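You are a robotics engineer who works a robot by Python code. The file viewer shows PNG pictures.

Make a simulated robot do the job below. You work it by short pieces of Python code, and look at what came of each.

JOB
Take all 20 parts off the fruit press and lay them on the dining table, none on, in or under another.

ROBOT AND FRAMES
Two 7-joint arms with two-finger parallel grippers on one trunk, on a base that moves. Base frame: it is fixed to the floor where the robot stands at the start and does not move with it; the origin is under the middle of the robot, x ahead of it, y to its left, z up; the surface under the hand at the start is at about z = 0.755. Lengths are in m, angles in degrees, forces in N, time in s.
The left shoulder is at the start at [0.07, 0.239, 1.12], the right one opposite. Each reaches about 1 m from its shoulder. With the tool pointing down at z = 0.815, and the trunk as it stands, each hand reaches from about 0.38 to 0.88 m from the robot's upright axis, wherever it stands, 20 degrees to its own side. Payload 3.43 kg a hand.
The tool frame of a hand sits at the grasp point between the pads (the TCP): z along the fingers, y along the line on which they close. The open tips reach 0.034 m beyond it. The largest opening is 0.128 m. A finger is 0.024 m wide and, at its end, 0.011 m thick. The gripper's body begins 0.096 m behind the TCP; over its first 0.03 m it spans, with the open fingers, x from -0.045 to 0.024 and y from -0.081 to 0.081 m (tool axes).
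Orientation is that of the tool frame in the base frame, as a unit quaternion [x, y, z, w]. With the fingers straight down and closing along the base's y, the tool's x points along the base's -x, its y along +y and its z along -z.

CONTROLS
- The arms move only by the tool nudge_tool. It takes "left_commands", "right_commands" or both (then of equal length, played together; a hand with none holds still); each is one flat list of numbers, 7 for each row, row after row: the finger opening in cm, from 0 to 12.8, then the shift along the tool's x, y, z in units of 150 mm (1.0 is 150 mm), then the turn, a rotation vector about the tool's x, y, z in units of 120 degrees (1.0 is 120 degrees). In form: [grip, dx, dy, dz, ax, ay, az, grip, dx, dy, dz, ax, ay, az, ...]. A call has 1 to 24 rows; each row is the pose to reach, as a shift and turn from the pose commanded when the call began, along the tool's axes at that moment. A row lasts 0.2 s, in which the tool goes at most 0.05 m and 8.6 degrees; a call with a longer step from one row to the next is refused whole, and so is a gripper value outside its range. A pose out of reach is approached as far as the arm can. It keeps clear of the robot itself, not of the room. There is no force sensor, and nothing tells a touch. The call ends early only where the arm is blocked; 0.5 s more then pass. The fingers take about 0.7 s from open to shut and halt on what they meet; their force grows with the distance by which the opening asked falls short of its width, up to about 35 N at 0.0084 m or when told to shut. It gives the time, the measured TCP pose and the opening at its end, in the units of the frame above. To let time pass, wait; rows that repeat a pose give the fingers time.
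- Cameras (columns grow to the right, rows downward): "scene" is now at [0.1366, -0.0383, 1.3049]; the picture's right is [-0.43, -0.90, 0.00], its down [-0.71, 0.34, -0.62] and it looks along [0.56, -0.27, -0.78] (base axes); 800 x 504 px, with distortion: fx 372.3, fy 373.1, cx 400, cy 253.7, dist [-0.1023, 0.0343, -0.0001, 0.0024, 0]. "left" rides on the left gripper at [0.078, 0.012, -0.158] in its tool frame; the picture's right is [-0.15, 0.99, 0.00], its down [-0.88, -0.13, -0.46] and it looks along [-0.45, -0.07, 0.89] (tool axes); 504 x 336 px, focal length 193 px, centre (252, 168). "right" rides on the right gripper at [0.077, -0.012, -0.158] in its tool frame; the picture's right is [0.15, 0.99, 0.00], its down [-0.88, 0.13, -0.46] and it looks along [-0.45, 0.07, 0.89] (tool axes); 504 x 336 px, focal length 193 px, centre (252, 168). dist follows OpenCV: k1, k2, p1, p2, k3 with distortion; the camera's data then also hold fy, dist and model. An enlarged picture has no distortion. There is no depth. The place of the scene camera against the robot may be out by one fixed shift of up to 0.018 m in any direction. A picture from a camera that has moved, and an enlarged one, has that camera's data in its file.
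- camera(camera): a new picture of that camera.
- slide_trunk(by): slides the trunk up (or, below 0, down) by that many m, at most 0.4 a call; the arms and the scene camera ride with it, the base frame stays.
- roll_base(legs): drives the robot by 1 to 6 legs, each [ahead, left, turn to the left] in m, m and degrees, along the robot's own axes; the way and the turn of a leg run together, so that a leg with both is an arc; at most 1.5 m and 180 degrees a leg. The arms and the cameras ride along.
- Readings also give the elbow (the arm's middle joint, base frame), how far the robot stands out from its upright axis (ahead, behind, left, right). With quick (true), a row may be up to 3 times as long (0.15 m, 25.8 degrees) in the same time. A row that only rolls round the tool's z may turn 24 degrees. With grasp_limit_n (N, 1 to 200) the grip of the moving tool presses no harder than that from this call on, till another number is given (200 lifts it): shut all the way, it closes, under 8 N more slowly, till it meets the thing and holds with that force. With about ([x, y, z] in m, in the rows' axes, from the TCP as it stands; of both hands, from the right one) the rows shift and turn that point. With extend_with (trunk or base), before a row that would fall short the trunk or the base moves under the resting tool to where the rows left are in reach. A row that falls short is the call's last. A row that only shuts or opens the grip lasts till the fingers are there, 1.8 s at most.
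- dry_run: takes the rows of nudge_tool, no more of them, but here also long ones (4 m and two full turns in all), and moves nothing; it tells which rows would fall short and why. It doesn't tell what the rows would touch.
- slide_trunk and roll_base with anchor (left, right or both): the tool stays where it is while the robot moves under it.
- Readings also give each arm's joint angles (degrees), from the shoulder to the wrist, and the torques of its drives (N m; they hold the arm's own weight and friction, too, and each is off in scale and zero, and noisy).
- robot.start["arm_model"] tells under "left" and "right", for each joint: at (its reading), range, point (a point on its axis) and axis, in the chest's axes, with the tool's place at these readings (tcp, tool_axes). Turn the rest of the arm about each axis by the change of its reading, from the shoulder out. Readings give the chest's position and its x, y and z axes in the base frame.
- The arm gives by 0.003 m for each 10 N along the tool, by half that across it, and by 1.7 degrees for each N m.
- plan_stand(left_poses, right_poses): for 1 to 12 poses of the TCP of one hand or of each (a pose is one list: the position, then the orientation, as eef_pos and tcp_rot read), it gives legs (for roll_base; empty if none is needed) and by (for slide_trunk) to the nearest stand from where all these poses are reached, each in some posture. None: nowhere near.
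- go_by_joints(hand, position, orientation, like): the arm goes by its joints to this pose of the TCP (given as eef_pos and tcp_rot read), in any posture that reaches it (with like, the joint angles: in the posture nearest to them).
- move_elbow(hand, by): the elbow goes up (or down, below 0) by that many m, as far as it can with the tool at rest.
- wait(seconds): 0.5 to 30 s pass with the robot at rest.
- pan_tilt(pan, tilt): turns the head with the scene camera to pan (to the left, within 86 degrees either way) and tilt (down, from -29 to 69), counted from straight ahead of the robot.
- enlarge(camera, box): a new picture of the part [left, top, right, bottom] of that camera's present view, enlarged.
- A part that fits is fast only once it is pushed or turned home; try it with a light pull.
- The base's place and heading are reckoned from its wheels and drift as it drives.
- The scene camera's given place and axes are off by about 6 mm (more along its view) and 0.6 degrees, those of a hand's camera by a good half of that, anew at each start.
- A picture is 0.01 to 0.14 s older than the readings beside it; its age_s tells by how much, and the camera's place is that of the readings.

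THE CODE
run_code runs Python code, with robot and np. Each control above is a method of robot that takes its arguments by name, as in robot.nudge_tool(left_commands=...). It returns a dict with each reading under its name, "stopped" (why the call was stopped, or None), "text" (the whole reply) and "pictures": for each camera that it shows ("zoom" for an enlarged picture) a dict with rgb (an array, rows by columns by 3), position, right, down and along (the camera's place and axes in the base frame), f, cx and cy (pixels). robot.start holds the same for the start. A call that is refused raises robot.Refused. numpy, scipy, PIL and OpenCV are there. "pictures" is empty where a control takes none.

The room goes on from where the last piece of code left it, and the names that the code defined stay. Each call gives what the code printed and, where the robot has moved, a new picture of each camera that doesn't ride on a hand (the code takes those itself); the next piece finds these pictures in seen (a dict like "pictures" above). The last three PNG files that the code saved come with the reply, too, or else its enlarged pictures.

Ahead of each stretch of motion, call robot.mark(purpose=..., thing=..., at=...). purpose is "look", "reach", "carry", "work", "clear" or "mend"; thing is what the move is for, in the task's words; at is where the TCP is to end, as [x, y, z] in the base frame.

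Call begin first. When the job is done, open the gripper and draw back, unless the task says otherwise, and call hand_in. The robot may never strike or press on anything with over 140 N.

Request:
begin()

```text
The code runs in /workdir/runs/start0.
time_s: 0.0
left_eef_pos: [0.3967, 0.1948, 1.109]
left_tcp_rot: [0.0, 1.0, -0.001, -0.002]
left_width: 0.128
left_joint angles: [116.7, 45.6, -79.3, 129.2, 123.6, -100.0, 88.4]
left_joint torques: [17.4, -5.25, 4.97, -4.41, 0.25, 0.03, 0.11]
left_elbow: [0.358, 0.5247, 1.2688]
right_eef_pos: [0.4267, -0.1156, 1.0823]
right_tcp_rot: [0.001, 1.0, 0.001, -0.001]
right_width: 0.1278
right_joint angles: [96.0, 28.8, -60.5, 124.3, -65.9, 112.9, -78.2]
right_joint torques: [23.53, 0.03, 6.94, -5.31, -0.11, 0.23, -0.06]
right_elbow: [0.4531, -0.4198, 1.1735]
trunk travel left (down, up): [-0.6, 0.34]
robot x, y, heading: [-0.0, -0.0008, -0.2]
stands out: [0.534, 0.299, 0.598, 0.501]
chest position: [0.0044, 0.0009, 1.1186]
chest axes: [[1.0, 0.0, -0.0037], [0.0, 1.0, -0.0004], [0.0037, 0.0004, 1.0]]
head pan, tilt: [-25.5, 51.4]
at 0 s; pictures: scene
```

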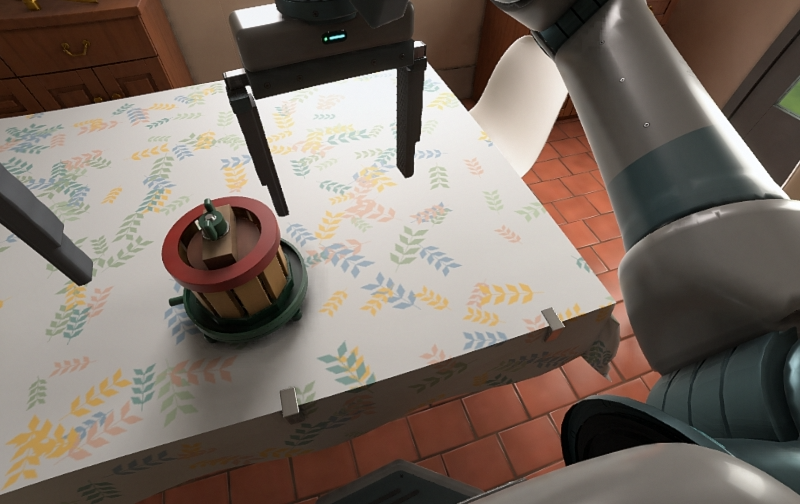

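```python
from PIL import Image
import cv2, json
def save(p,name,s=1):
    im=Image.fromarray(p['rgb'])
    if s!=1: im=im.resize((int(im.width*s),int(im.height*s)),Image.LANCZOS)
    im.save(name)
print(robot.start.keys())
print({k:v for k,v in robot.start['pictures']['scene'].items() if k!='rgb'})
print(robot.start['arm_model'])
z=robot.enlarge(camera='scene',box=[150,180,330,360])
print(z['text'])
print({k:v for k,v in z['pictures']['zoom'].items() if k!='rgb'}, z['pictures']['zoom']['rgb'].shape)
save(z['pictures']['zoom'],'z.png')
l=robot.camera(camera='left'); r=robot.camera(camera='right')
save(l['pictures']['left'],'l.png',2); save(r['pictures']['right'],'r.png',2)
print(l['text'])
```

```text
dict_keys(['stopped', 'text', 'time_s', 'left_eef_pos', 'left_tcp_rot', 'left_width', 'left_joint angles', 'left_joint torques', 'left_elbow', 'right_eef_pos', 'right_tcp_rot', 'right_width', 'right_joint angles', 'right_joint torques', 'right_elbow', 'trunk travel left (down, up)', 'robot x, y, heading', 'stands out', 'chest position', 'chest axes', 'head pan, tilt', 'pictures', 'arm_model'])
{'position': array([ 0.1366, -0.0383,  1.3049]), 'right': array([-0.4298, -0.9029,  0.002 ]), 'down': array([-0.7084,  0.3358, -0.6208]), 'along': array([ 0.5598, -0.2682, -0.784 ]), 'f': 372.3, 'cx': 400.0, 'cy': 253.7, 'fy': 373.1, 'dist': array([-1.023e-01,  3.430e-02, -1.000e-04,  2.400e-03,  0.000e+00]), 'model': 'radial', 'age_s': 0.082}
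{'left': {'at': [116.67, 45.58, -79.35, 129.2, 123.58, -99.99, 88.44], 'range': [[-66.0, 170.0], [-23.0, 147.0], [-147.0, 147.0], [2.0, 144.0], [-164.0, 164.0], [-115.0, 115.0], [-172.0, 172.0]], 'point': [[0.0658, 0.1628, 0.0007], [0.0658, 0.239, 0.0007], [0.1461, 0.3308, 0.0414], [0.351, 0.5225, 0.1521], [0.3807, 0.4203, 0.1887], [0.3867, 0.1949, 0.2284], [0.387, 0.195, 0.1734]], 'axis': [[0.0, -1.0, -0.0004], [-0.4521, -0.0004, 0.892], [-0.6242, -0.7141, -0.3167], [0.5621, -0.129, -0.8169], [-0.0259, 0.9845, -0.1734], [-0.9996, -0.0275, -0.0064], [-0.0064, -0.0002, 1.0]], 'slides': [False, False, False, False, False, False, False], 'tcp': [0.3882, 0.195, -0.0076], 'tool_axes': [[-1.0, -0.0002, -0.0064], [-0.0002, 1.0, 0.0002], [0.0064, 0.0002, -1.0]]}, 'right': {'at': [96.04, 28.84, -60.45, 124.27, -65.94, 112.94, -78.16], 'range': [[-66.0, 170.0], [-23.0, 147.0], [-147.0, 147.0], [2.0, 144.0], [-164.0, 164.0], [-115.0, 115.0], [-172.0, 172.0]], 'point': [[0.0658, -0.1638, 0.0005], [0.0658, -0.2399, 0.0005], [0.1777, -0.3019, 0.0127], [0.4507, -0.4217, 0.0588], [0.4605, -0.3236, 0.1132], [0.417, -0.1173, 0.2023], [0.4173, -0.1173, 0.1473]], 'axis': [[0.0, -1.0, -0.0004], [0.1089, 0.0004, -0.9941], [0.8708, -0.4823, 0.0952], [-0.3311, -0.4323, 0.8387], [-0.19, 0.9012, 0.3896], [-0.979, -0.204, -0.0055], [0.0055, 0.0008, -1.0]], 'slides': [False, False, False, False, False, False, False], 'tcp': [0.4183, -0.1171, -0.0337], 'tool_axes': [[-1.0, 0.0012, -0.0055], [0.0012, 1.0, 0.0008], [0.0055, 0.0008, -1.0]]}}
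2.67 times; it has an f, cx and cy of its own
{'position': array([ 0.1366, -0.0383,  1.3049]), 'right': array([-0.4298, -0.9029,  0.002 ]), 'down': array([-0.7084,  0.3358, -0.6208]), 'along': array([ 0.5598, -0.2682, -0.784 ]), 'f': 995.0, 'cx': 847.2, 'cy': 206.5, 'age_s': 0.082} (506, 800, 3)
taken
at 0 s; pictures: z.png, l.png, r.png
```

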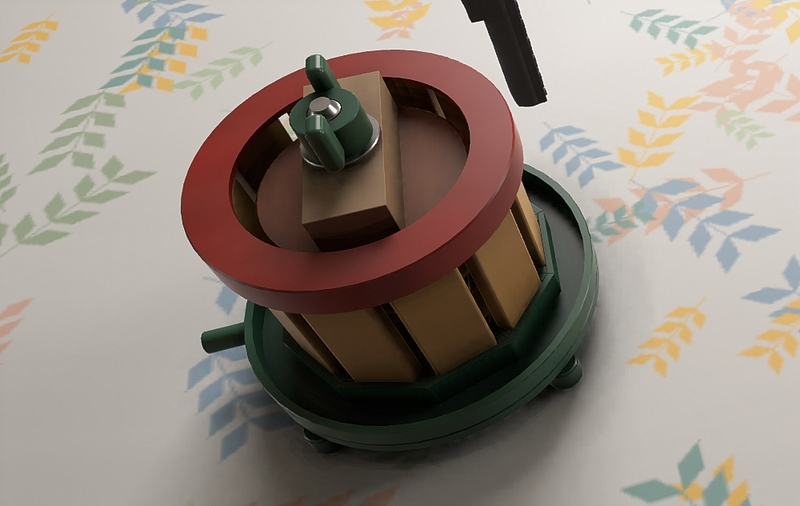

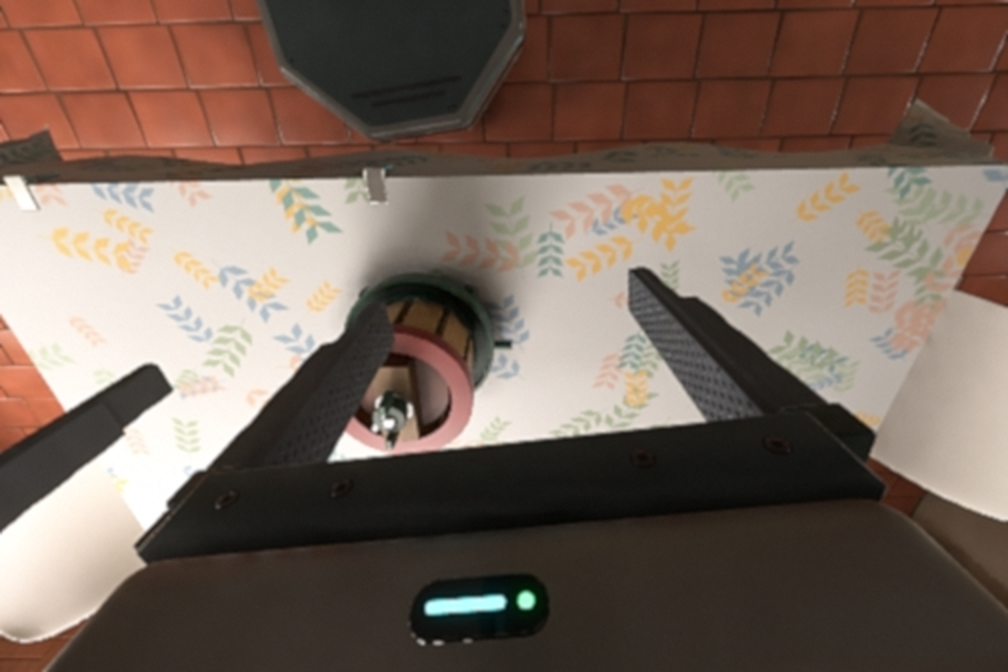

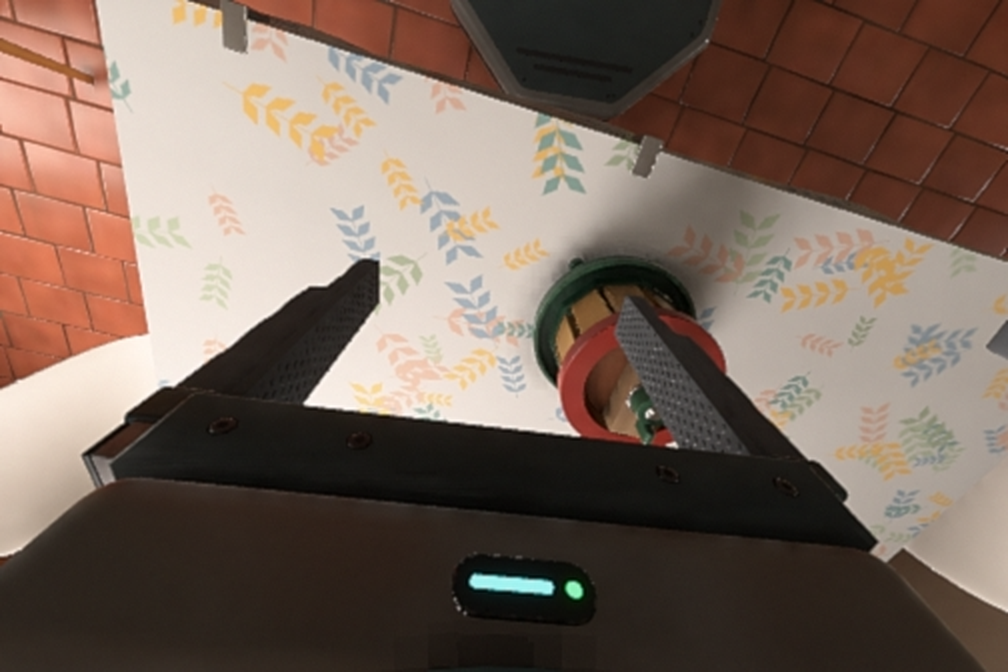

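```python
def zoom(cam,box,name):
    z=robot.enlarge(camera=cam,box=box); p=z['pictures']['zoom']; save(p,name); return p
z1=zoom('scene',[170,190,270,270],'z1.png')
z2=zoom('scene',[160,250,320,350],'z2.png')
z3=zoom('right',[255,120,375,230],'z3.png')
for p in (z1,z2,z3): print({k:v for k,v in p.items() if k!='rgb'})
```

```text
{'position': array([ 0.1366, -0.0383,  1.3049]), 'right': array([-0.4298, -0.9029,  0.002 ]), 'down': array([-0.7084,  0.3358, -0.6208]), 'along': array([ 0.5598, -0.2682, -0.784 ]), 'f': 2258.9, 'cx': 1529.9, 'cy': 402.4, 'age_s': 0.082}
{'position': array([ 0.1366, -0.0383,  1.3049]), 'right': array([-0.4298, -0.9029,  0.002 ]), 'down': array([-0.7084,  0.3358, -0.6208]), 'along': array([ 0.5598, -0.2682, -0.784 ]), 'f': 1730.6, 'cx': 1174.2, 'cy': 27.0, 'age_s': 0.082}
{'position': array([ 0.3485, -0.1287,  1.2417]), 'right': array([-1.471e-01,  9.891e-01, -5.000e-04]), 'down': array([0.881 , 0.1312, 0.4545]), 'along': array([ 0.4496,  0.0664, -0.8907]), 'f': 590.4, 'cx': 59.6, 'cy': 146.6, 'age_s': 0.088}
at 0 s; pictures: z1.png, z2.png, z3.png
```

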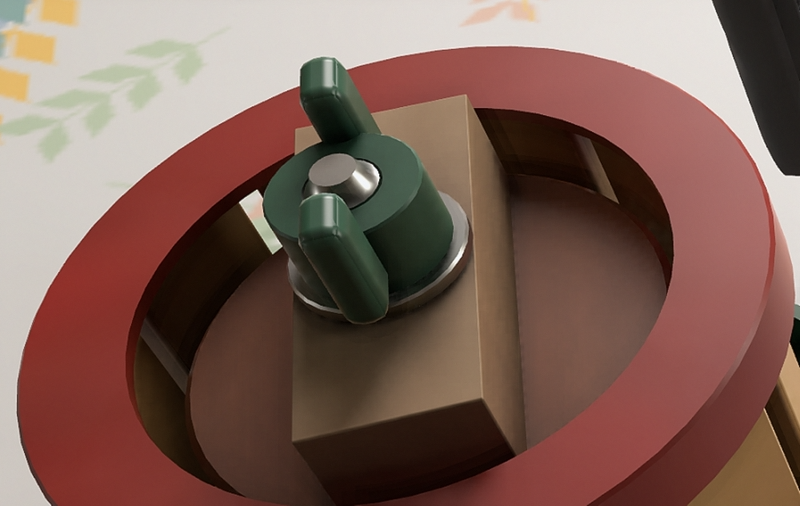

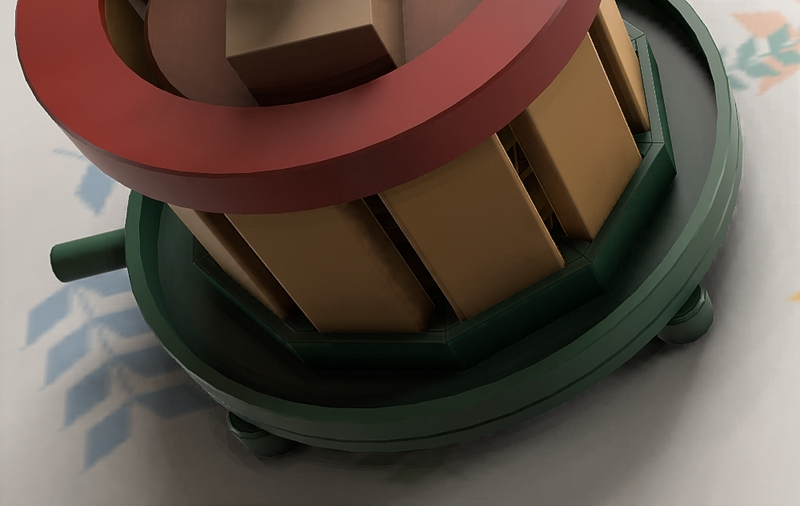

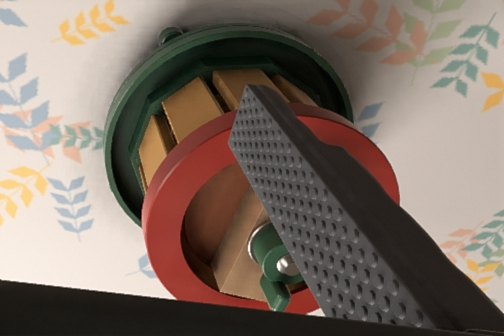

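```python
from scipy.spatial.transform import Rotation as R
from scipy.optimize import least_squares
np.set_printoptions(precision=4,suppress=True)
def ray(p,u,v):
    x=(u-p['cx'])/p['f']; y=(v-p['cy'])/p.get('fy',p['f'])
    if 'dist' in p and p['dist'] is not None and np.any(p['dist']):
        K=np.array([[p['f'],0,p['cx']],[0,p.get('fy',p['f']),p['cy']],[0,0,1]])
        x,y=cv2.undistortPoints(np.array([[[u,v]]],float),K,np.array(p['dist'],float))[0,0]
    d=x*np.array(p['right'])+y*np.array(p['down'])+np.array(p['along'])
    return np.array(p['position'],float),d/np.linalg.norm(d)
def onz(p,u,v,z):
    o,d=ray(p,u,v); return o+d*(z-o[2])/d[2]
def proj(p,X):
    X=np.atleast_2d(X)-np.array(p['position'])
    c=np.stack([X@p['right'],X@p['down'],X@p['along']],1)
    x=c[:,0]/c[:,2]; y=c[:,1]/c[:,2]
    if 'dist' in p and p['dist'] is not None and np.any(p['dist']):
        k1,k2,p1,p2,k3=p['dist']; r2=x*x+y*y; g=1+k1*r2+k2*r2**2+k3*r2**3
        x,y=x*g+2*p1*x*y+p2*(r2+2*x*x), y*g+p1*(r2+2*y*y)+2*p2*x*y
    return np.stack([x*p['f']+p['cx'],y*p.get('fy',p['f'])+p['cy']],1)
def tri(obs):
    A=np.zeros((3,3));b=np.zeros(3);rs=[]
    for p,u,v in obs:
        o,d=ray(p,u,v);M=np.eye(3)-np.outer(d,d);A+=M;b+=M@o;rs.append((o,M))
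    X=np.linalg.solve(A,b)
    return X,np.array([np.linalg.norm(M@(X-o)) for o,M in rs])
z4=zoom('left',[160,125,260,235],'z4.png')
z5=zoom('right',[295,180,355,225],'z5.png')
z6=zoom('left',[170,180,225,225],'z6.png')
for p in (z4,z5,z6): print({k:v for k,v in p.items() if k!='rgb'})
```

```text
{'position': array([0.3202, 0.2077, 1.2673]), 'right': array([ 0.1446,  0.9895, -0.0007]), 'down': array([ 0.8809, -0.1283,  0.4555]), 'along': array([ 0.4506, -0.0665, -0.8903]), 'f': 590.4, 'cx': 380.3, 'cy': 131.3, 'age_s': 0.083}
{'position': array([ 0.3485, -0.1287,  1.2417]), 'right': array([-0.1471,  0.9891, -0.0005]), 'down': array([0.881 , 0.1312, 0.4545]), 'along': array([ 0.4496,  0.0664, -0.8907]), 'f': 1443.1, 'cx': -293.1, 'cy': -89.6, 'age_s': 0.088}
{'position': array([0.3202, 0.2077, 1.2673]), 'right': array([ 0.1446,  0.9895, -0.0007]), 'down': array([ 0.8809, -0.1283,  0.4555]), 'along': array([ 0.4506, -0.0665, -0.8903]), 'f': 1443.1, 'cx': 658.9, 'cy': -89.6, 'age_s': 0.083}
at 0 s; pictures: z4.png, z5.png, z6.png
```

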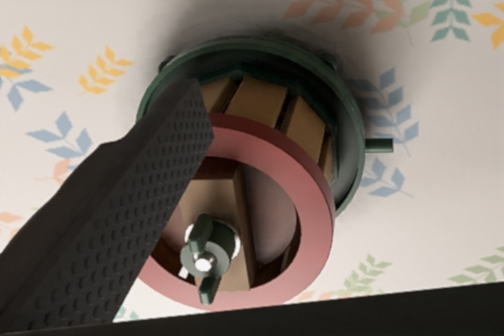

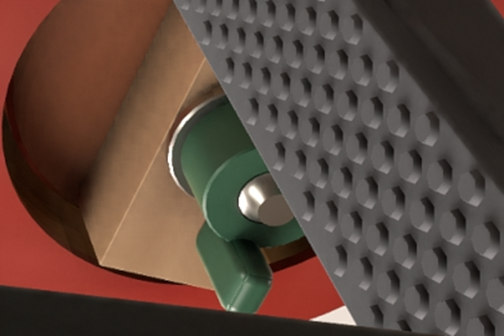

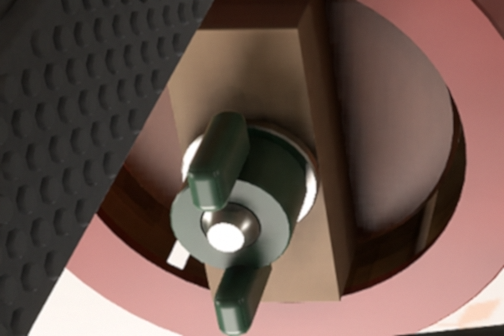

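```python
print('spindle top',tri([(z1,331,169),(z5,278,211),(z6,225,237)]))
print('spindle top hand only',tri([(z5,278,211),(z6,225,237)]))
print('near wing top',tri([(z1,319,213),(z6,207,191)]))
print('far wing top',tri([(z1,319,77),(z6,233,316),(z5,243,297)]))
print('blk near left',tri([(z1,293,440),(z6,297,29)]))
print('blk far right',tri([(z1,467,96),(z5,100,264)]))
print('blk far left',tri([(z1,295,129),(z6,340,300)]))
S0=robot.start['pictures']['scene'];L0=l['pictures']['left'];R0=r['pictures']['right']
print('clip',tri([(S0,289,400),(L0,187,92),(R0,323,79)]))
print('clip2',tri([(S0,552,318),(L0,10,95),(R0,117,14)]))
for uv in [(0,118),(425,60),(614,303),(0,500),(290,415)]: print(uv,onz(S0,*uv,0.755))
for uv in [(504,81),(470,130),(440,200),(0,92)]: print(uv,onz(L0,*uv,0.755))
```

```text
spindle top (array([0.562 , 0.0495, 0.9495]), array([0.0009, 0.0021, 0.0025]))
spindle top hand only (array([0.5618, 0.0499, 0.9501]), array([0.0022, 0.0022]))
near wing top (array([0.5447, 0.0514, 0.9539]), array([0.0009, 0.0009]))
far wing top (array([0.5861, 0.0465, 0.9549]), array([0.0006, 0.0021, 0.0018]))
blk near left (array([0.5195, 0.0745, 0.917 ]), array([0.0007, 0.0007]))
blk far right (array([0.6049, 0.0222, 0.9223]), array([0.0002, 0.0002]))
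blk far left (array([0.6186, 0.0624, 0.9174]), array([0.0009, 0.0009]))
clip (array([0.3477, 0.0377, 0.7549]), array([0.0047, 0.0028, 0.0046]))
clip2 (array([ 0.2921, -0.4043,  0.754 ]), array([0.006 , 0.0037, 0.0072]))
(0, 118) [1.5048 0.632  0.755 ]
(425, 60) [ 1.2393 -0.6561  0.755 ]
(614, 303) [ 0.269  -0.5181  0.755 ]
(0, 500) [0.3848 0.4208 0.755 ]
(290, 415) [0.3313 0.0428 0.755 ]
(504, 81) [0.4336 0.8065 0.755 ]
(470, 130) [0.5503 0.7691 0.755 ]
(440, 200) [0.7832 0.7571 0.755 ]
(0, 92) [ 0.2798 -0.4185  0.755 ]
at 0 s; pictures: none, as the robot has not moved
```

```python
def fitcirc(obs,x0,fix={}):
    names=['x','y','z','r']; free=[i for i,n in enumerate(names) if n not in fix]
    def full(v):
        a=np.array(x0,float); a[free]=v
        for n in fix: a[names.index(n)]=fix[n]
        return a
    def res(v):
        a=full(v); return [np.linalg.norm(onz(p,u,w,a[2])[:2]-a[:2])-a[3] for p,u,w in obs]
    s=least_squares(res,np.array(x0,float)[free]); return full(s.x),np.abs(s.fun).max()
def circ(c,r,n=120):
    t=np.linspace(0,2*np.pi,n); return np.array(c)+np.stack([r*np.cos(t),r*np.sin(t),0*t],1)
def overlay(p,curves,name,s=1.5,pts=()):
    im=cv2.resize(np.ascontiguousarray(p['rgb']),None,fx=s,fy=s,interpolation=cv2.INTER_CUBIC)
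    cols=[(0,255,0),(0,255,255),(255,255,0),(255,0,255),(0,100,255),(255,255,255)]
    for i,c in enumerate(curves):
        q=(proj(p,c)+0.5)*s-0.5
        cv2.polylines(im,[np.round(q*16).astype(np.int32)],False,cols[i%6],1,cv2.LINE_AA,4)
    for X in pts:
        q=(proj(p,X)[0]+0.5)*s-0.5; cv2.drawMarker(im,(int(q[0]),int(q[1])),(255,0,0),cv2.MARKER_CROSS,10,1)
    Image.fromarray(im).save(name)
z0=z['pictures']['zoom']
inner=[(z1,127,365),(z1,674,245),(z1,515,109),(z1,250,190),(z1,525,450),(z1,215,485),(z6,466,150),(z6,345,298),(z6,97,213),(z6,380,8),(z5,3,130),(z5,85,265),(z5,60,15)]
print(fitcirc(inner,[0.562,0.05,0.9,0.06]))
outer=[(z1,17,390),(z1,520,46),(z1,778,255),(z0,181,205),(z0,350,287),(z4,332,225),(z4,250,309),(z3,142,230),(z3,399,200),(z3,185,303)]
print(fitcirc(outer,[0.562,0.05,0.9,0.08]))
tray=[(z0,244,330),(z0,380,423),(z0,593,250),(z0,545,175),(z0,540,360),(z3,105,150),(z3,230,26),(z3,135,222),(z4,250,37),(z4,366,165)]
print(fitcirc(tray,[0.562,0.05,0.79,0.1]))
```

```text
(array([0.5651, 0.0492, 0.9047, 0.0613]), np.float64(0.00402035937089245))
(array([0.5614, 0.0484, 0.9067, 0.0851]), np.float64(0.0030787633979112022))
(array([0.558 , 0.0488, 0.8002, 0.1045]), np.float64(0.008301026357051322))
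at 0 s; pictures: none, as the robot has not moved
```

```python
C=np.array([0.562,0.049])
cur=[circ([*C,0.906],0.085),circ([*C,0.906],0.061),circ([*C,0.888],0.085),circ([*C,0.80],0.103),circ([*C,0.94],0.018),circ([*C,0.92],0.022)]
overlay(z0,cur,'o1.png');overlay(z3,cur,'o2.png',2);overlay(z4,cur,'o3.png',2)
```

```text
at 0 s; pictures: o1.png, o2.png, o3.png
```

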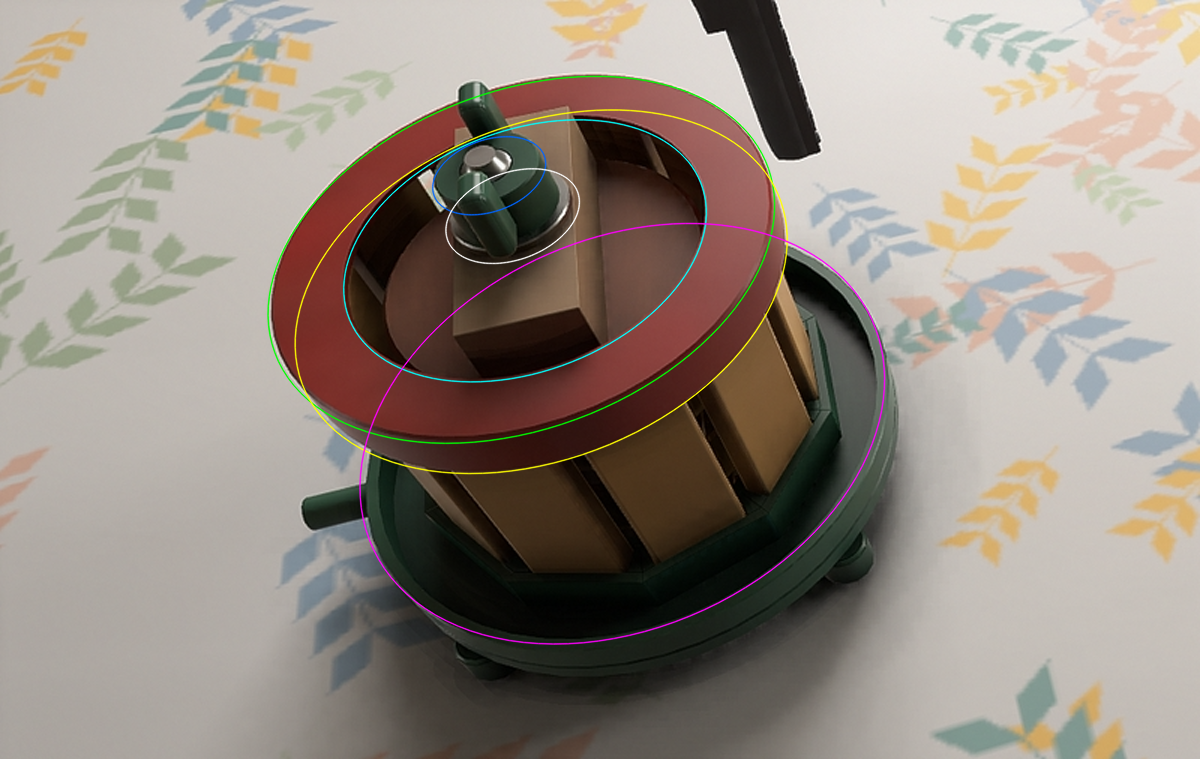

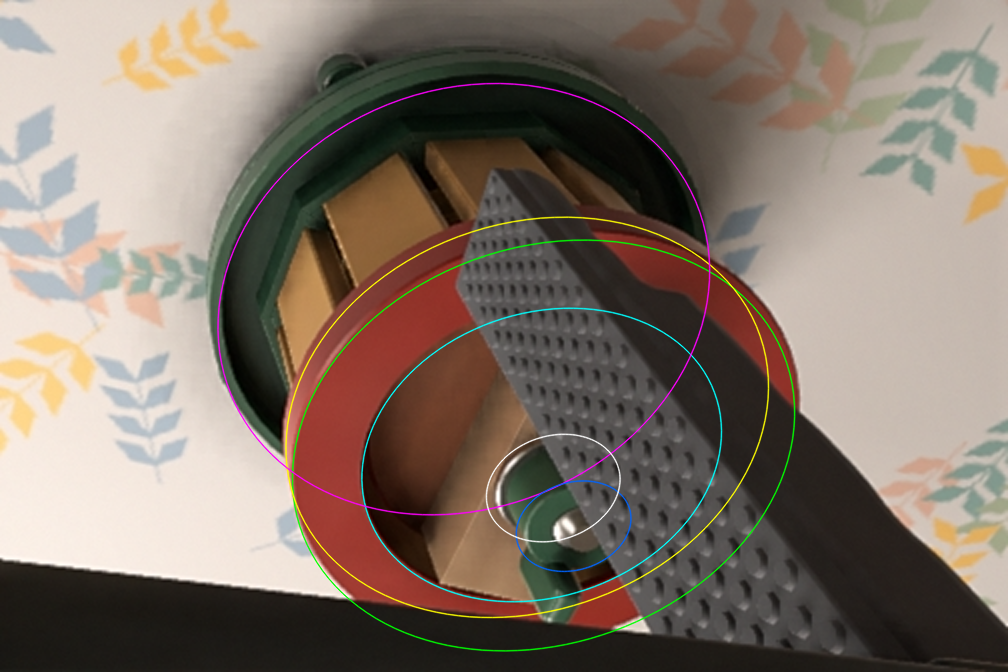

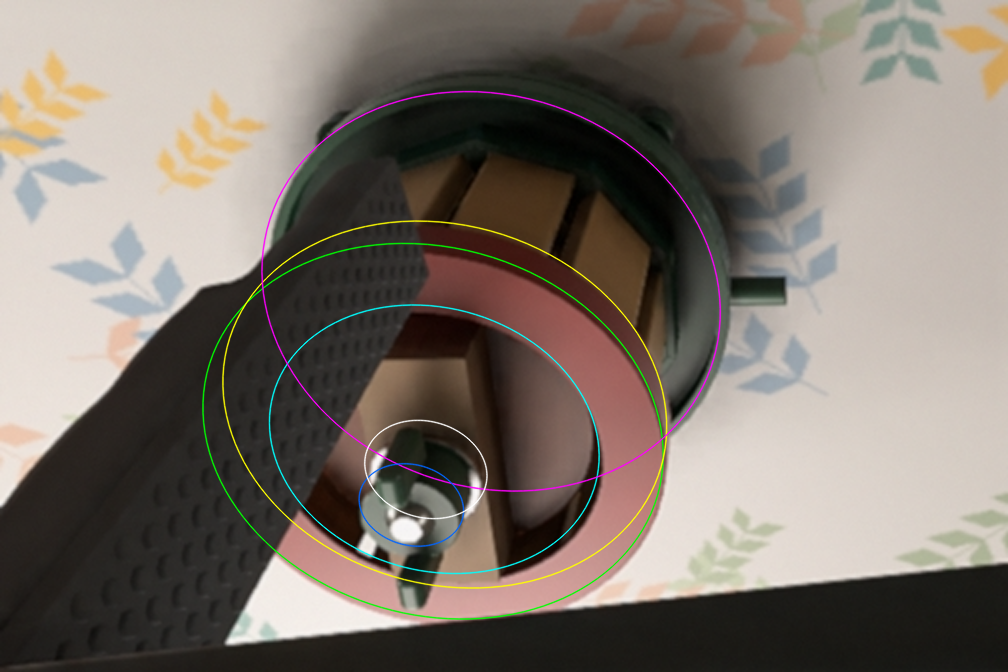

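```python
from scipy.spatial.transform import Slerp
ST=dict(robot.start); LOG=[]
def upd(r):
    for k,v in r.items():
        if k not in('pictures','text'): ST[k]=v
    return r
def pose(h): return np.array(ST[h+'_eef_pos'],float),R.from_quat(ST[h+'_tcp_rot'])
RD=R.from_quat([0,1,0,0])
def ori(yaw,pitch=0,roll=0):
    return R.from_euler('z',yaw,degrees=True)*RD*R.from_euler('y',pitch,degrees=True)*R.from_euler('x',roll,degrees=True)
def yaw_of(r):
    y=r.as_matrix()[:,1]; return np.degrees(np.arctan2(-y[0],y[1]))
def rows_from(base,seq):
    p0,r0=base; out=[]; prev=np.zeros(3)
    for p,r,g in seq:
        d=r0.inv().apply(np.array(p)-p0)/0.15
        v=(r0.inv()*r).as_rotvec(); a=np.linalg.norm(v)
        if a>1e-6:
            c=[v/a*(a+2*np.pi*k) for k in(-2,-1,0,1)]; v=min(c,key=lambda w:np.linalg.norm(w-prev))
        prev=v
        out+= [float(np.clip(g*100,0,12.8)),*map(float,d),*map(float,np.degrees(v)/120)]
    return out
def dry(h,seq,base=None):
    r=robot.dry_run(**{h+'_commands':rows_from(base or pose(h),seq)}); return r
for h in('left','right'):
    for sgn in(1,-1):
        seq=[([0.562,0.05,0.97],ori(0),0.06)]+[([0.562,0.05,0.97],ori(sgn*a),0.06) for a in range(20,361,20)]
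        r=dry(h,seq); print(h,sgn,r['text'])
print(r.keys())
```

```text
left 1 left hand would fall short: row 8, 9, 10, 11, 12, 13, 14, 15, 16, 17, 19 (row 8: joint 3, 7 at its end (1 is at the shoulder); short by 0.001 m and 16.0 degrees; another posture of the arm reaches the last pose; with extend_with the robot looks for a place from which the rows are in reach)
left -1 left hand would fall short: row 14, 15, 16, 17, 18, 19 (row 14: joint 7 at its end (1 is at the shoulder); short by 0.001 m and 6.0 degrees; another posture of the arm reaches the last pose; with extend_with the robot looks for a place from which the rows are in reach)
right 1 right hand would fall short: row 6, 7, 8, 9, 10, 11, 12, 13, 14 (row 6: joint 7 at its end (1 is at the shoulder); short by 0.001 m and 22.0 degrees; another posture of the arm reaches the last pose; with extend_with the robot looks for a place from which the rows are in reach)
right -1 right hand would fall short: row 17, 18, 19 (row 17: joint 3, 7 at its end (1 is at the shoulder); short by 0.001 m and 13.0 degrees; another posture of the arm reaches the last pose; with extend_with the robot looks for a place from which the rows are in reach)
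dict_keys(['stopped', 'text', 'right hand would fall short', 'pictures'])
at 0 s; pictures: scene
```

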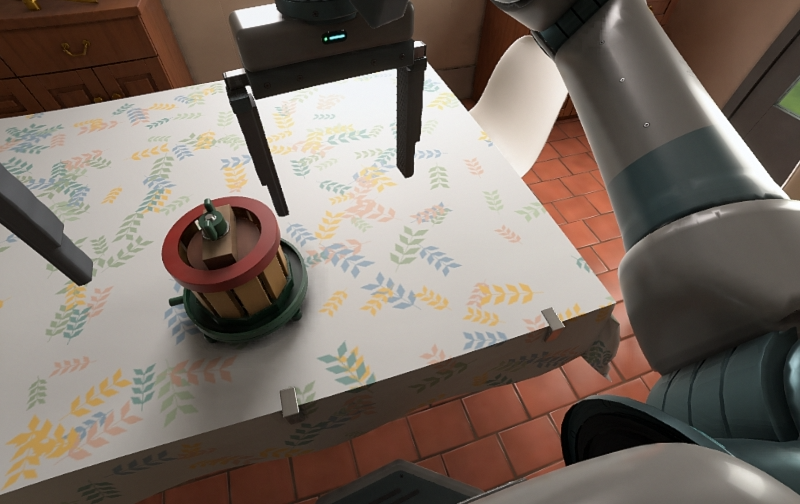

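```python
GR={'left':0.128,'right':0.128}
def plan(start,wps,g0,vmax=0.046,wmax=8.2,blend=0.03,ease=True):
    """wps: dicts p, r (optional), g (optional), v (step per row), b (blend radius)."""
    P=[np.array(start[0],float)];Q=[start[1]];G=[g0];V=[];B=[0];Wm=[]
    for w in wps:
        P.append(np.array(w.get('p',P[-1]),float));Q.append(w.get('r',Q[-1]));G.append(w.get('g',G[-1]));V.append(w.get('v',vmax));B.append(w.get('b',blend));Wm.append(w.get('w',wmax))
    n=len(wps);P=np.array(P);G=np.array(G)
    L=np.linalg.norm(np.diff(P,axis=0),axis=1)
    s=np.linspace(0,n,n*200+1)
    pos=np.stack([np.interp(s,np.arange(n+1),P[:,k]) for k in range(3)],1)
    for i in range(1,n):
        if B[i]<=0 or L[i-1]<1e-4 or L[i]<1e-4: continue
        a=min(0.5,B[i]/L[i-1]);b=min(0.5,B[i]/L[i])
        A_=P[i]+(P[i-1]-P[i])*a;B_=P[i]+(P[i+1]-P[i])*b
        m=(s>=i-a)&(s<=i+b);t=np.where(s[m]<i,0.5*(s[m]-(i-a))/a,0.5+0.5*(s[m]-i)/b)[:,None]
        pos[m]=(1-t)**2*A_+2*t*(1-t)*P[i]+t**2*B_
    sl=Slerp(np.arange(n+1),R.concatenate(Q));rot=sl(s)
    dp=np.linalg.norm(np.diff(pos,axis=0),axis=1);da=np.degrees((rot[:-1].inv()*rot[1:]).magnitude())
    idx=np.minimum((s[:-1]+1e-9).astype(int),n-1)
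    c=np.concatenate([[0],np.cumsum(np.maximum(np.maximum(dp/np.array(V)[idx],da/np.array(Wm)[idx]),1e-6))])
    T=c[-1]
    if ease and T>1.2:
        N=int(np.ceil(T+1.0));w=np.ones(N);w[0]=w[-1]=0.5
    else:
        N=max(1,int(np.ceil(T)));w=np.ones(N)
    cs=np.cumsum(w)/w.sum()*T
    ss=np.clip(np.interp(cs,c,s),0,n);ss[-1]=n
    return [(np.array([np.interp(x,s,pos[:,k]) for k in range(3)]),sl(x),float(np.interp(x,np.arange(n+1),G))) for x in ss]
CMD={}
def run(seqs,use_cmd=False,**kw):
    n=max(len(s) for s in seqs.values())
    seqs={h:s+[s[-1]]*(n-len(s)) for h,s in seqs.items()}
    k=int(np.ceil(n/24));cuts=[round(i*n/k) for i in range(k+1)]
    base={h:(CMD[h] if use_cmd and h in CMD else pose(h)) for h in seqs}
    for a,b in zip(cuts[:-1],cuts[1:]):
        r=upd(robot.nudge_tool(**{h+'_commands':rows_from(base[h],seqs[h][a:b]) for h in seqs},**kw))
        for h in seqs: base[h]=CMD[h]=seqs[h][b-1][:2];GR[h]=seqs[h][b-1][2]
        LOG.append(r['text'])
        if r['stopped'] or 'short' in r['text']:
            print('!!',r['stopped'],r['text']);raise RuntimeError('stopped')
    return r
def show(h):
    p,r=pose(h);zt=r.as_matrix()[:,2]
    print(h,'t',ST['time_s'],p,'yaw %.1f'%yaw_of(r),'zt',zt.round(3),'w',ST[h+'_width'],'q',ST[h+'_joint angles'],'tau',ST[h+'_joint torques'])
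def go(h,wps,use_cmd=False,kw={},**k):
    st=CMD[h] if use_cmd and h in CMD else pose(h)
    r=run({h:plan(st,wps,GR[h],**k)},use_cmd,**kw);show(h);return r
def grip(h,g,**kw):
    r=upd(robot.nudge_tool(**{h+'_commands':[g*100,0,0,0,0,0,0]},**kw));GR[h]=g;show(h);return r
def zoom_at(cam,X,half,name):
    if cam=='scene': p=robot.camera(camera='scene')['pictures']['scene']
    else: p=robot.camera(camera=cam)['pictures'][cam]
    u,v=proj(p,X)[0];H,W=p['rgb'].shape[:2];hw=half*W/H
    u=np.clip(u,hw,W-hw);v=np.clip(v,half,H-half)
    return zoom(cam,[int(u-hw),int(v-half),int(u+hw),int(v+half)],name)
robot.mark(purpose='reach',thing='wing nut',at=[0.562,0.05,0.961])
r=go('left',[dict(p=[0.562,0.05,1.015],r=ori(-7),g=0.08)])
print(r['text'])
a1=zoom_at('left',[0.562,0.05,0.93],28,'a1.png')
a1b=zoom_at('left',[0.562,0.05,0.9],85,'a1b.png')
```

```text
left t 2.7 [0.5616 0.0504 1.0169] yaw -6.9 zt [ 0.002  0.004 -1.   ] w 0.0799 q [104.0, 22.7, -87.6, 101.7, 103.9, -95.0, 73.0] tau [24.81, -1.01, 7.48, -2.28, 0.3, 0.06, 0.16]
time_s: 2.7
left_eef_pos: [0.5616, 0.0504, 1.0169]
left_tcp_rot: [0.06, 0.998, 0.002, 0.001]
left_width: 0.0799
left_joint angles: [104.0, 22.7, -87.6, 101.7, 103.9, -95.0, 73.0]
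left_joint torques: [24.81, -1.01, 7.48, -2.28, 0.3, 0.06, 0.16]
left_elbow: [0.4624, 0.3743, 1.2189]
right_eef_pos: [0.4261, -0.1156, 1.0823]
right_tcp_rot: [0.001, 1.0, 0.001, -0.001]
right_width: 0.1278
right_joint angles: [96.3, 28.8, -60.3, 124.2, -65.6, 113.0, -78.1]
right_joint torques: [23.33, 0.69, 6.96, -5.41, -0.1, 0.23, -0.09]
right_elbow: [0.4531, -0.4198, 1.1735]
left joints allow a turn about the tool's z of: [240.0, -100.0]
trunk travel left (down, up): [-0.6, 0.34]
robot x, y, heading: [-0.0, -0.0008, -0.2]
stands out: [0.607, 0.299, 0.437, 0.501]
chest position: [0.0053, -0.0005, 1.1178]
chest axes: [[1.0, 0.0, -0.0043], [0.0, 1.0, 0.0002], [0.0043, -0.0002, 1.0]]
head pan, tilt: [-25.5, 51.4]
at 3 s; pictures: scene, a1.png, a1b.png
```

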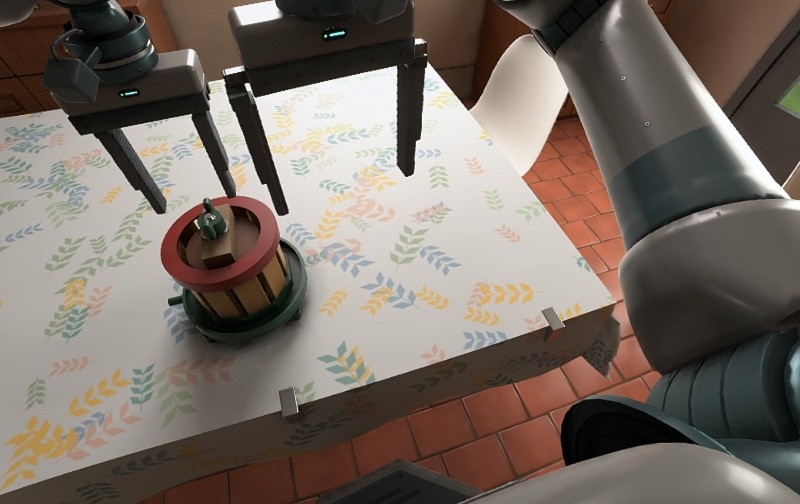

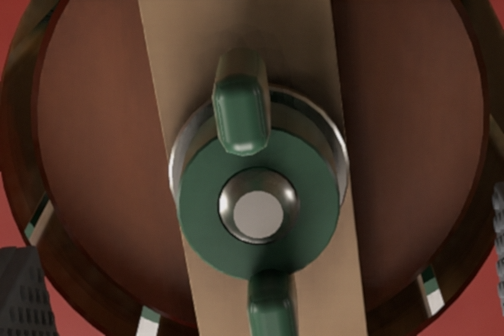

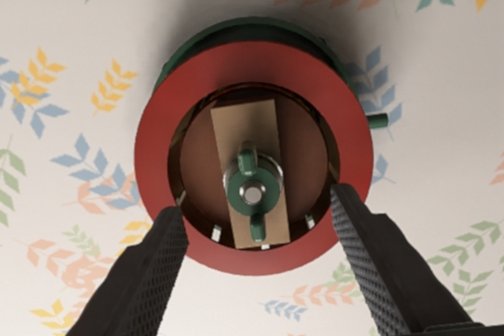

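```python
POSE_a1=pose('left')
def rollrows(ang,g,dz=0,step=23,dxy=(0,0)):
    # ang: degrees counter-clockwise seen from above; dz: rise
    T=abs(ang)/step;N=int(np.ceil(T+1));w=np.ones(N);w[0]=w[-1]=0.5;f=np.cumsum(w)/w.sum()
    out=[]
    for x in f: out+=[g*100,dxy[0]*x/0.15,dxy[1]*x/0.15,-dz*x/0.15,0,0,-ang*x/120]
    return [float(v) for v in out]
try:
    r=upd(robot.nudge_tool(left_commands=rollrows(-180,0.08,dz=-0.002)))
except robot.Refused as e:
    print('refused',e)
    r=upd(robot.nudge_tool(left_commands=rollrows(-180,0.08)))
show('left');print(r['text'])
a2=zoom_at('left',[0.562,0.05,0.93],28,'a2.png')
a2b=zoom_at('left',[0.562,0.05,0.9],60,'a2b.png')
POSE_a2=pose('left')
```

```text
left t 5.1 [0.5611 0.0515 1.014 ] yaw 172.8 zt [ 0.     0.004 -1.   ] w 0.0799 q [100.0, 22.5, -82.9, 101.9, 101.1, -98.8, -106.3] tau [25.03, -0.99, 7.47, -1.93, 0.31, 0.09, 0.12]
time_s: 5.1
left_eef_pos: [0.5611, 0.0515, 1.014]
left_tcp_rot: [0.998, -0.063, 0.0, -0.002]
left_width: 0.0799
left_joint angles: [100.0, 22.5, -82.9, 101.9, 101.1, -98.8, -106.3]
left_joint torques: [25.03, -0.99, 7.47, -1.93, 0.31, 0.09, 0.12]
left_elbow: [0.4719, 0.3701, 1.1955]
right_eef_pos: [0.4263, -0.1156, 1.0823]
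right_tcp_rot: [0.001, 1.0, 0.001, -0.001]
right_width: 0.1278
right_joint angles: [96.0, 28.8, -60.5, 124.4, -65.9, 112.9, -78.0]
right_joint torques: [23.0, 0.53, 6.96, -5.58, -0.1, 0.23, -0.07]
right_elbow: [0.4548, -0.4229, 1.1786]
left joints allow a turn about the tool's z of: [60.0, -310.0]
trunk travel left (down, up): [-0.6, 0.34]
robot x, y, heading: [-0.0, -0.0008, -0.2]
stands out: [0.66, 0.299, 0.439, 0.502]
chest position: [0.0041, 0.0003, 1.1207]
chest axes: [[1.0, 0.0, -0.0044], [0.0, 1.0, 0.0002], [0.0044, -0.0002, 1.0]]
head pan, tilt: [-25.5, 51.4]
at 5 s; pictures: scene, a2.png, a2b.png
```

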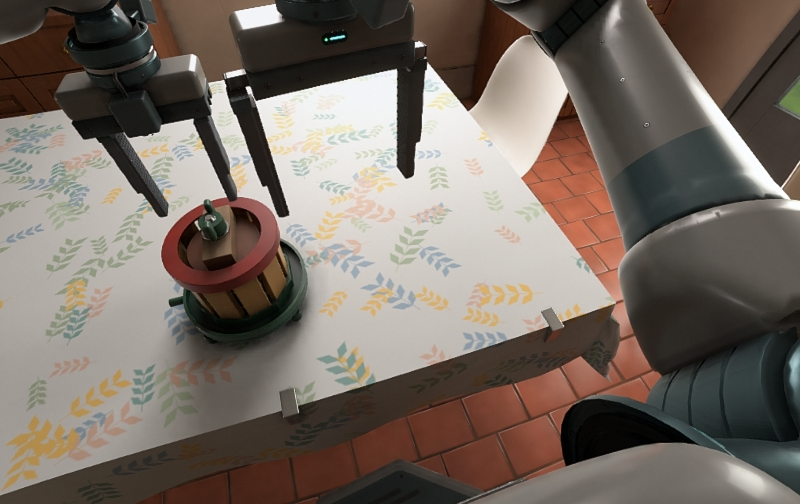

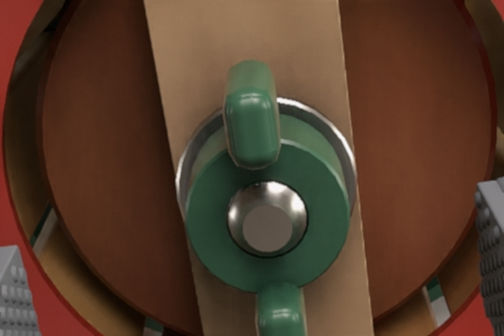

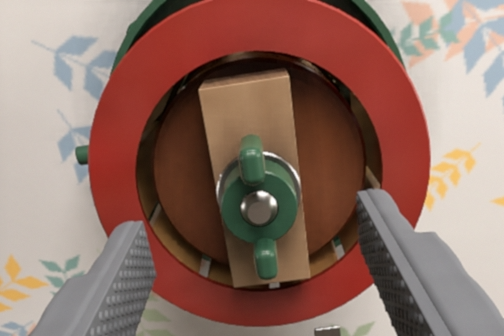

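```python
print('top',tri([(a1,258.5,214.5),(a2,266,228)]))
for zz in (0.946,0.95,0.954): print(zz,onz(a1,258.5,214.5,zz),onz(a2,266,228,zz))
print('with scene',tri([(a1,258.5,214.5),(a2,266,228),(z1,331,169),(z5,278,211),(z6,225,237)]))
print('hubtop',tri([(a1,259,204),(a2,267.5,217),(z1,342,183)]))
print('hub r',np.linalg.norm(onz(a1,178,204,0.944)-onz(a1,340,200,0.944))/2)
print('washer r',np.linalg.norm(onz(a1,168,175,0.922)-onz(a1,349,170,0.922))/2)
print('blk corners')
for o in [[(a1b,211,108),(a2b,232,288)],[(a1b,211,108),(a2b,309,280)],[(a1b,274,99),(a2b,232,288),(z1,293,440)],[(a1b,290,242),(a2b,200,90),(z1,295,129)],[(a1b,236,248),(a2b,289,76),(z1,467,96)]]:
    print(tri(o))
print('wings',onz(a1,243,154,0.956),onz(a1,240,88,0.956),onz(a2,254,167,0.956),onz(a2,250,95,0.956))
```

```text
top (array([0.5607, 0.0496, 0.9609]), array([0.0012, 0.0012]))
0.946 [0.5662 0.0492 0.946 ] [0.555  0.0497 0.946 ]
0.95 [0.5648 0.0496 0.95  ] [0.5565 0.0494 0.95  ]
0.954 [0.5634 0.05   0.954 ] [0.5579 0.049  0.954 ]
with scene (array([0.5604, 0.0494, 0.9522]), array([0.0035, 0.0029, 0.0019, 0.0024, 0.0026]))
hubtop (array([0.5601, 0.0488, 0.9481]), array([0.0033, 0.002 , 0.0021]))
hub r 0.016949152825511862
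washer r 0.02048916595013919
blk corners
(array([0.5165, 0.056 , 0.9522]), array([0.0169, 0.0169]))
(array([0.5102, 0.0371, 0.9339]), array([0.0013, 0.0013]))
(array([0.5136, 0.0749, 0.9246]), array([0.0033, 0.0024, 0.0027]))
(array([0.6113, 0.062 , 0.925 ]), array([0.0041, 0.0022, 0.0024]))
(array([0.6062, 0.0229, 0.9242]), array([0.0037, 0.0021, 0.0022]))
wings [0.55   0.0506 0.956 ] [0.5374 0.0536 0.956 ] [0.5713 0.0478 0.956 ] [0.5849 0.0448 0.956 ]
at 5 s; pictures: none, as the robot has not moved
```

```python
L2=robot.camera(camera='left')['pictures']['left']; R2=robot.camera(camera='right')['pictures']['right']; S2=robot.camera(camera='scene')['pictures']['scene']
def ortho(p,zz=0.755,x=(0.25,1.1),y=(-0.55,0.8),res=0.001):
    xs=np.arange(x[1],x[0],-res);ys=np.arange(y[1],y[0],-res)
    X,Y=np.meshgrid(xs,ys,indexing='ij');P=np.stack([X.ravel(),Y.ravel(),np.full(X.size,zz)],1)
    q=proj(p,P);dep=(P-p['position'])@p['along']
    rr=np.linalg.norm(P-p['position'],axis=1)
    q[(dep<0.01)|(dep/rr<0.45)]=-100
    im=cv2.remap(np.ascontiguousarray(p['rgb']),q[:,0].reshape(X.shape).astype(np.float32),q[:,1].reshape(X.shape).astype(np.float32),cv2.INTER_CUBIC)
    return im,(lambda c,r_:np.array([x[1]-r_*res,y[1]-c*res,zz]))
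views={'S0':('scene',S0),'L0':('left',L0),'R0':('right',R0),'a1b':('left',a1b),'L2':('left',L2)}
ors={k:ortho(v[1]) for k,v in views.items()}
Image.fromarray(np.vstack([np.hstack([ors['S0'][0],ors['L0'][0]]),np.hstack([ors['R0'][0],ors['L2'][0]])])).resize((1350,850)).save('or.png')
save(L2,'L2.png',2)
```

```text
at 5 s; pictures: or.png, L2.png
```

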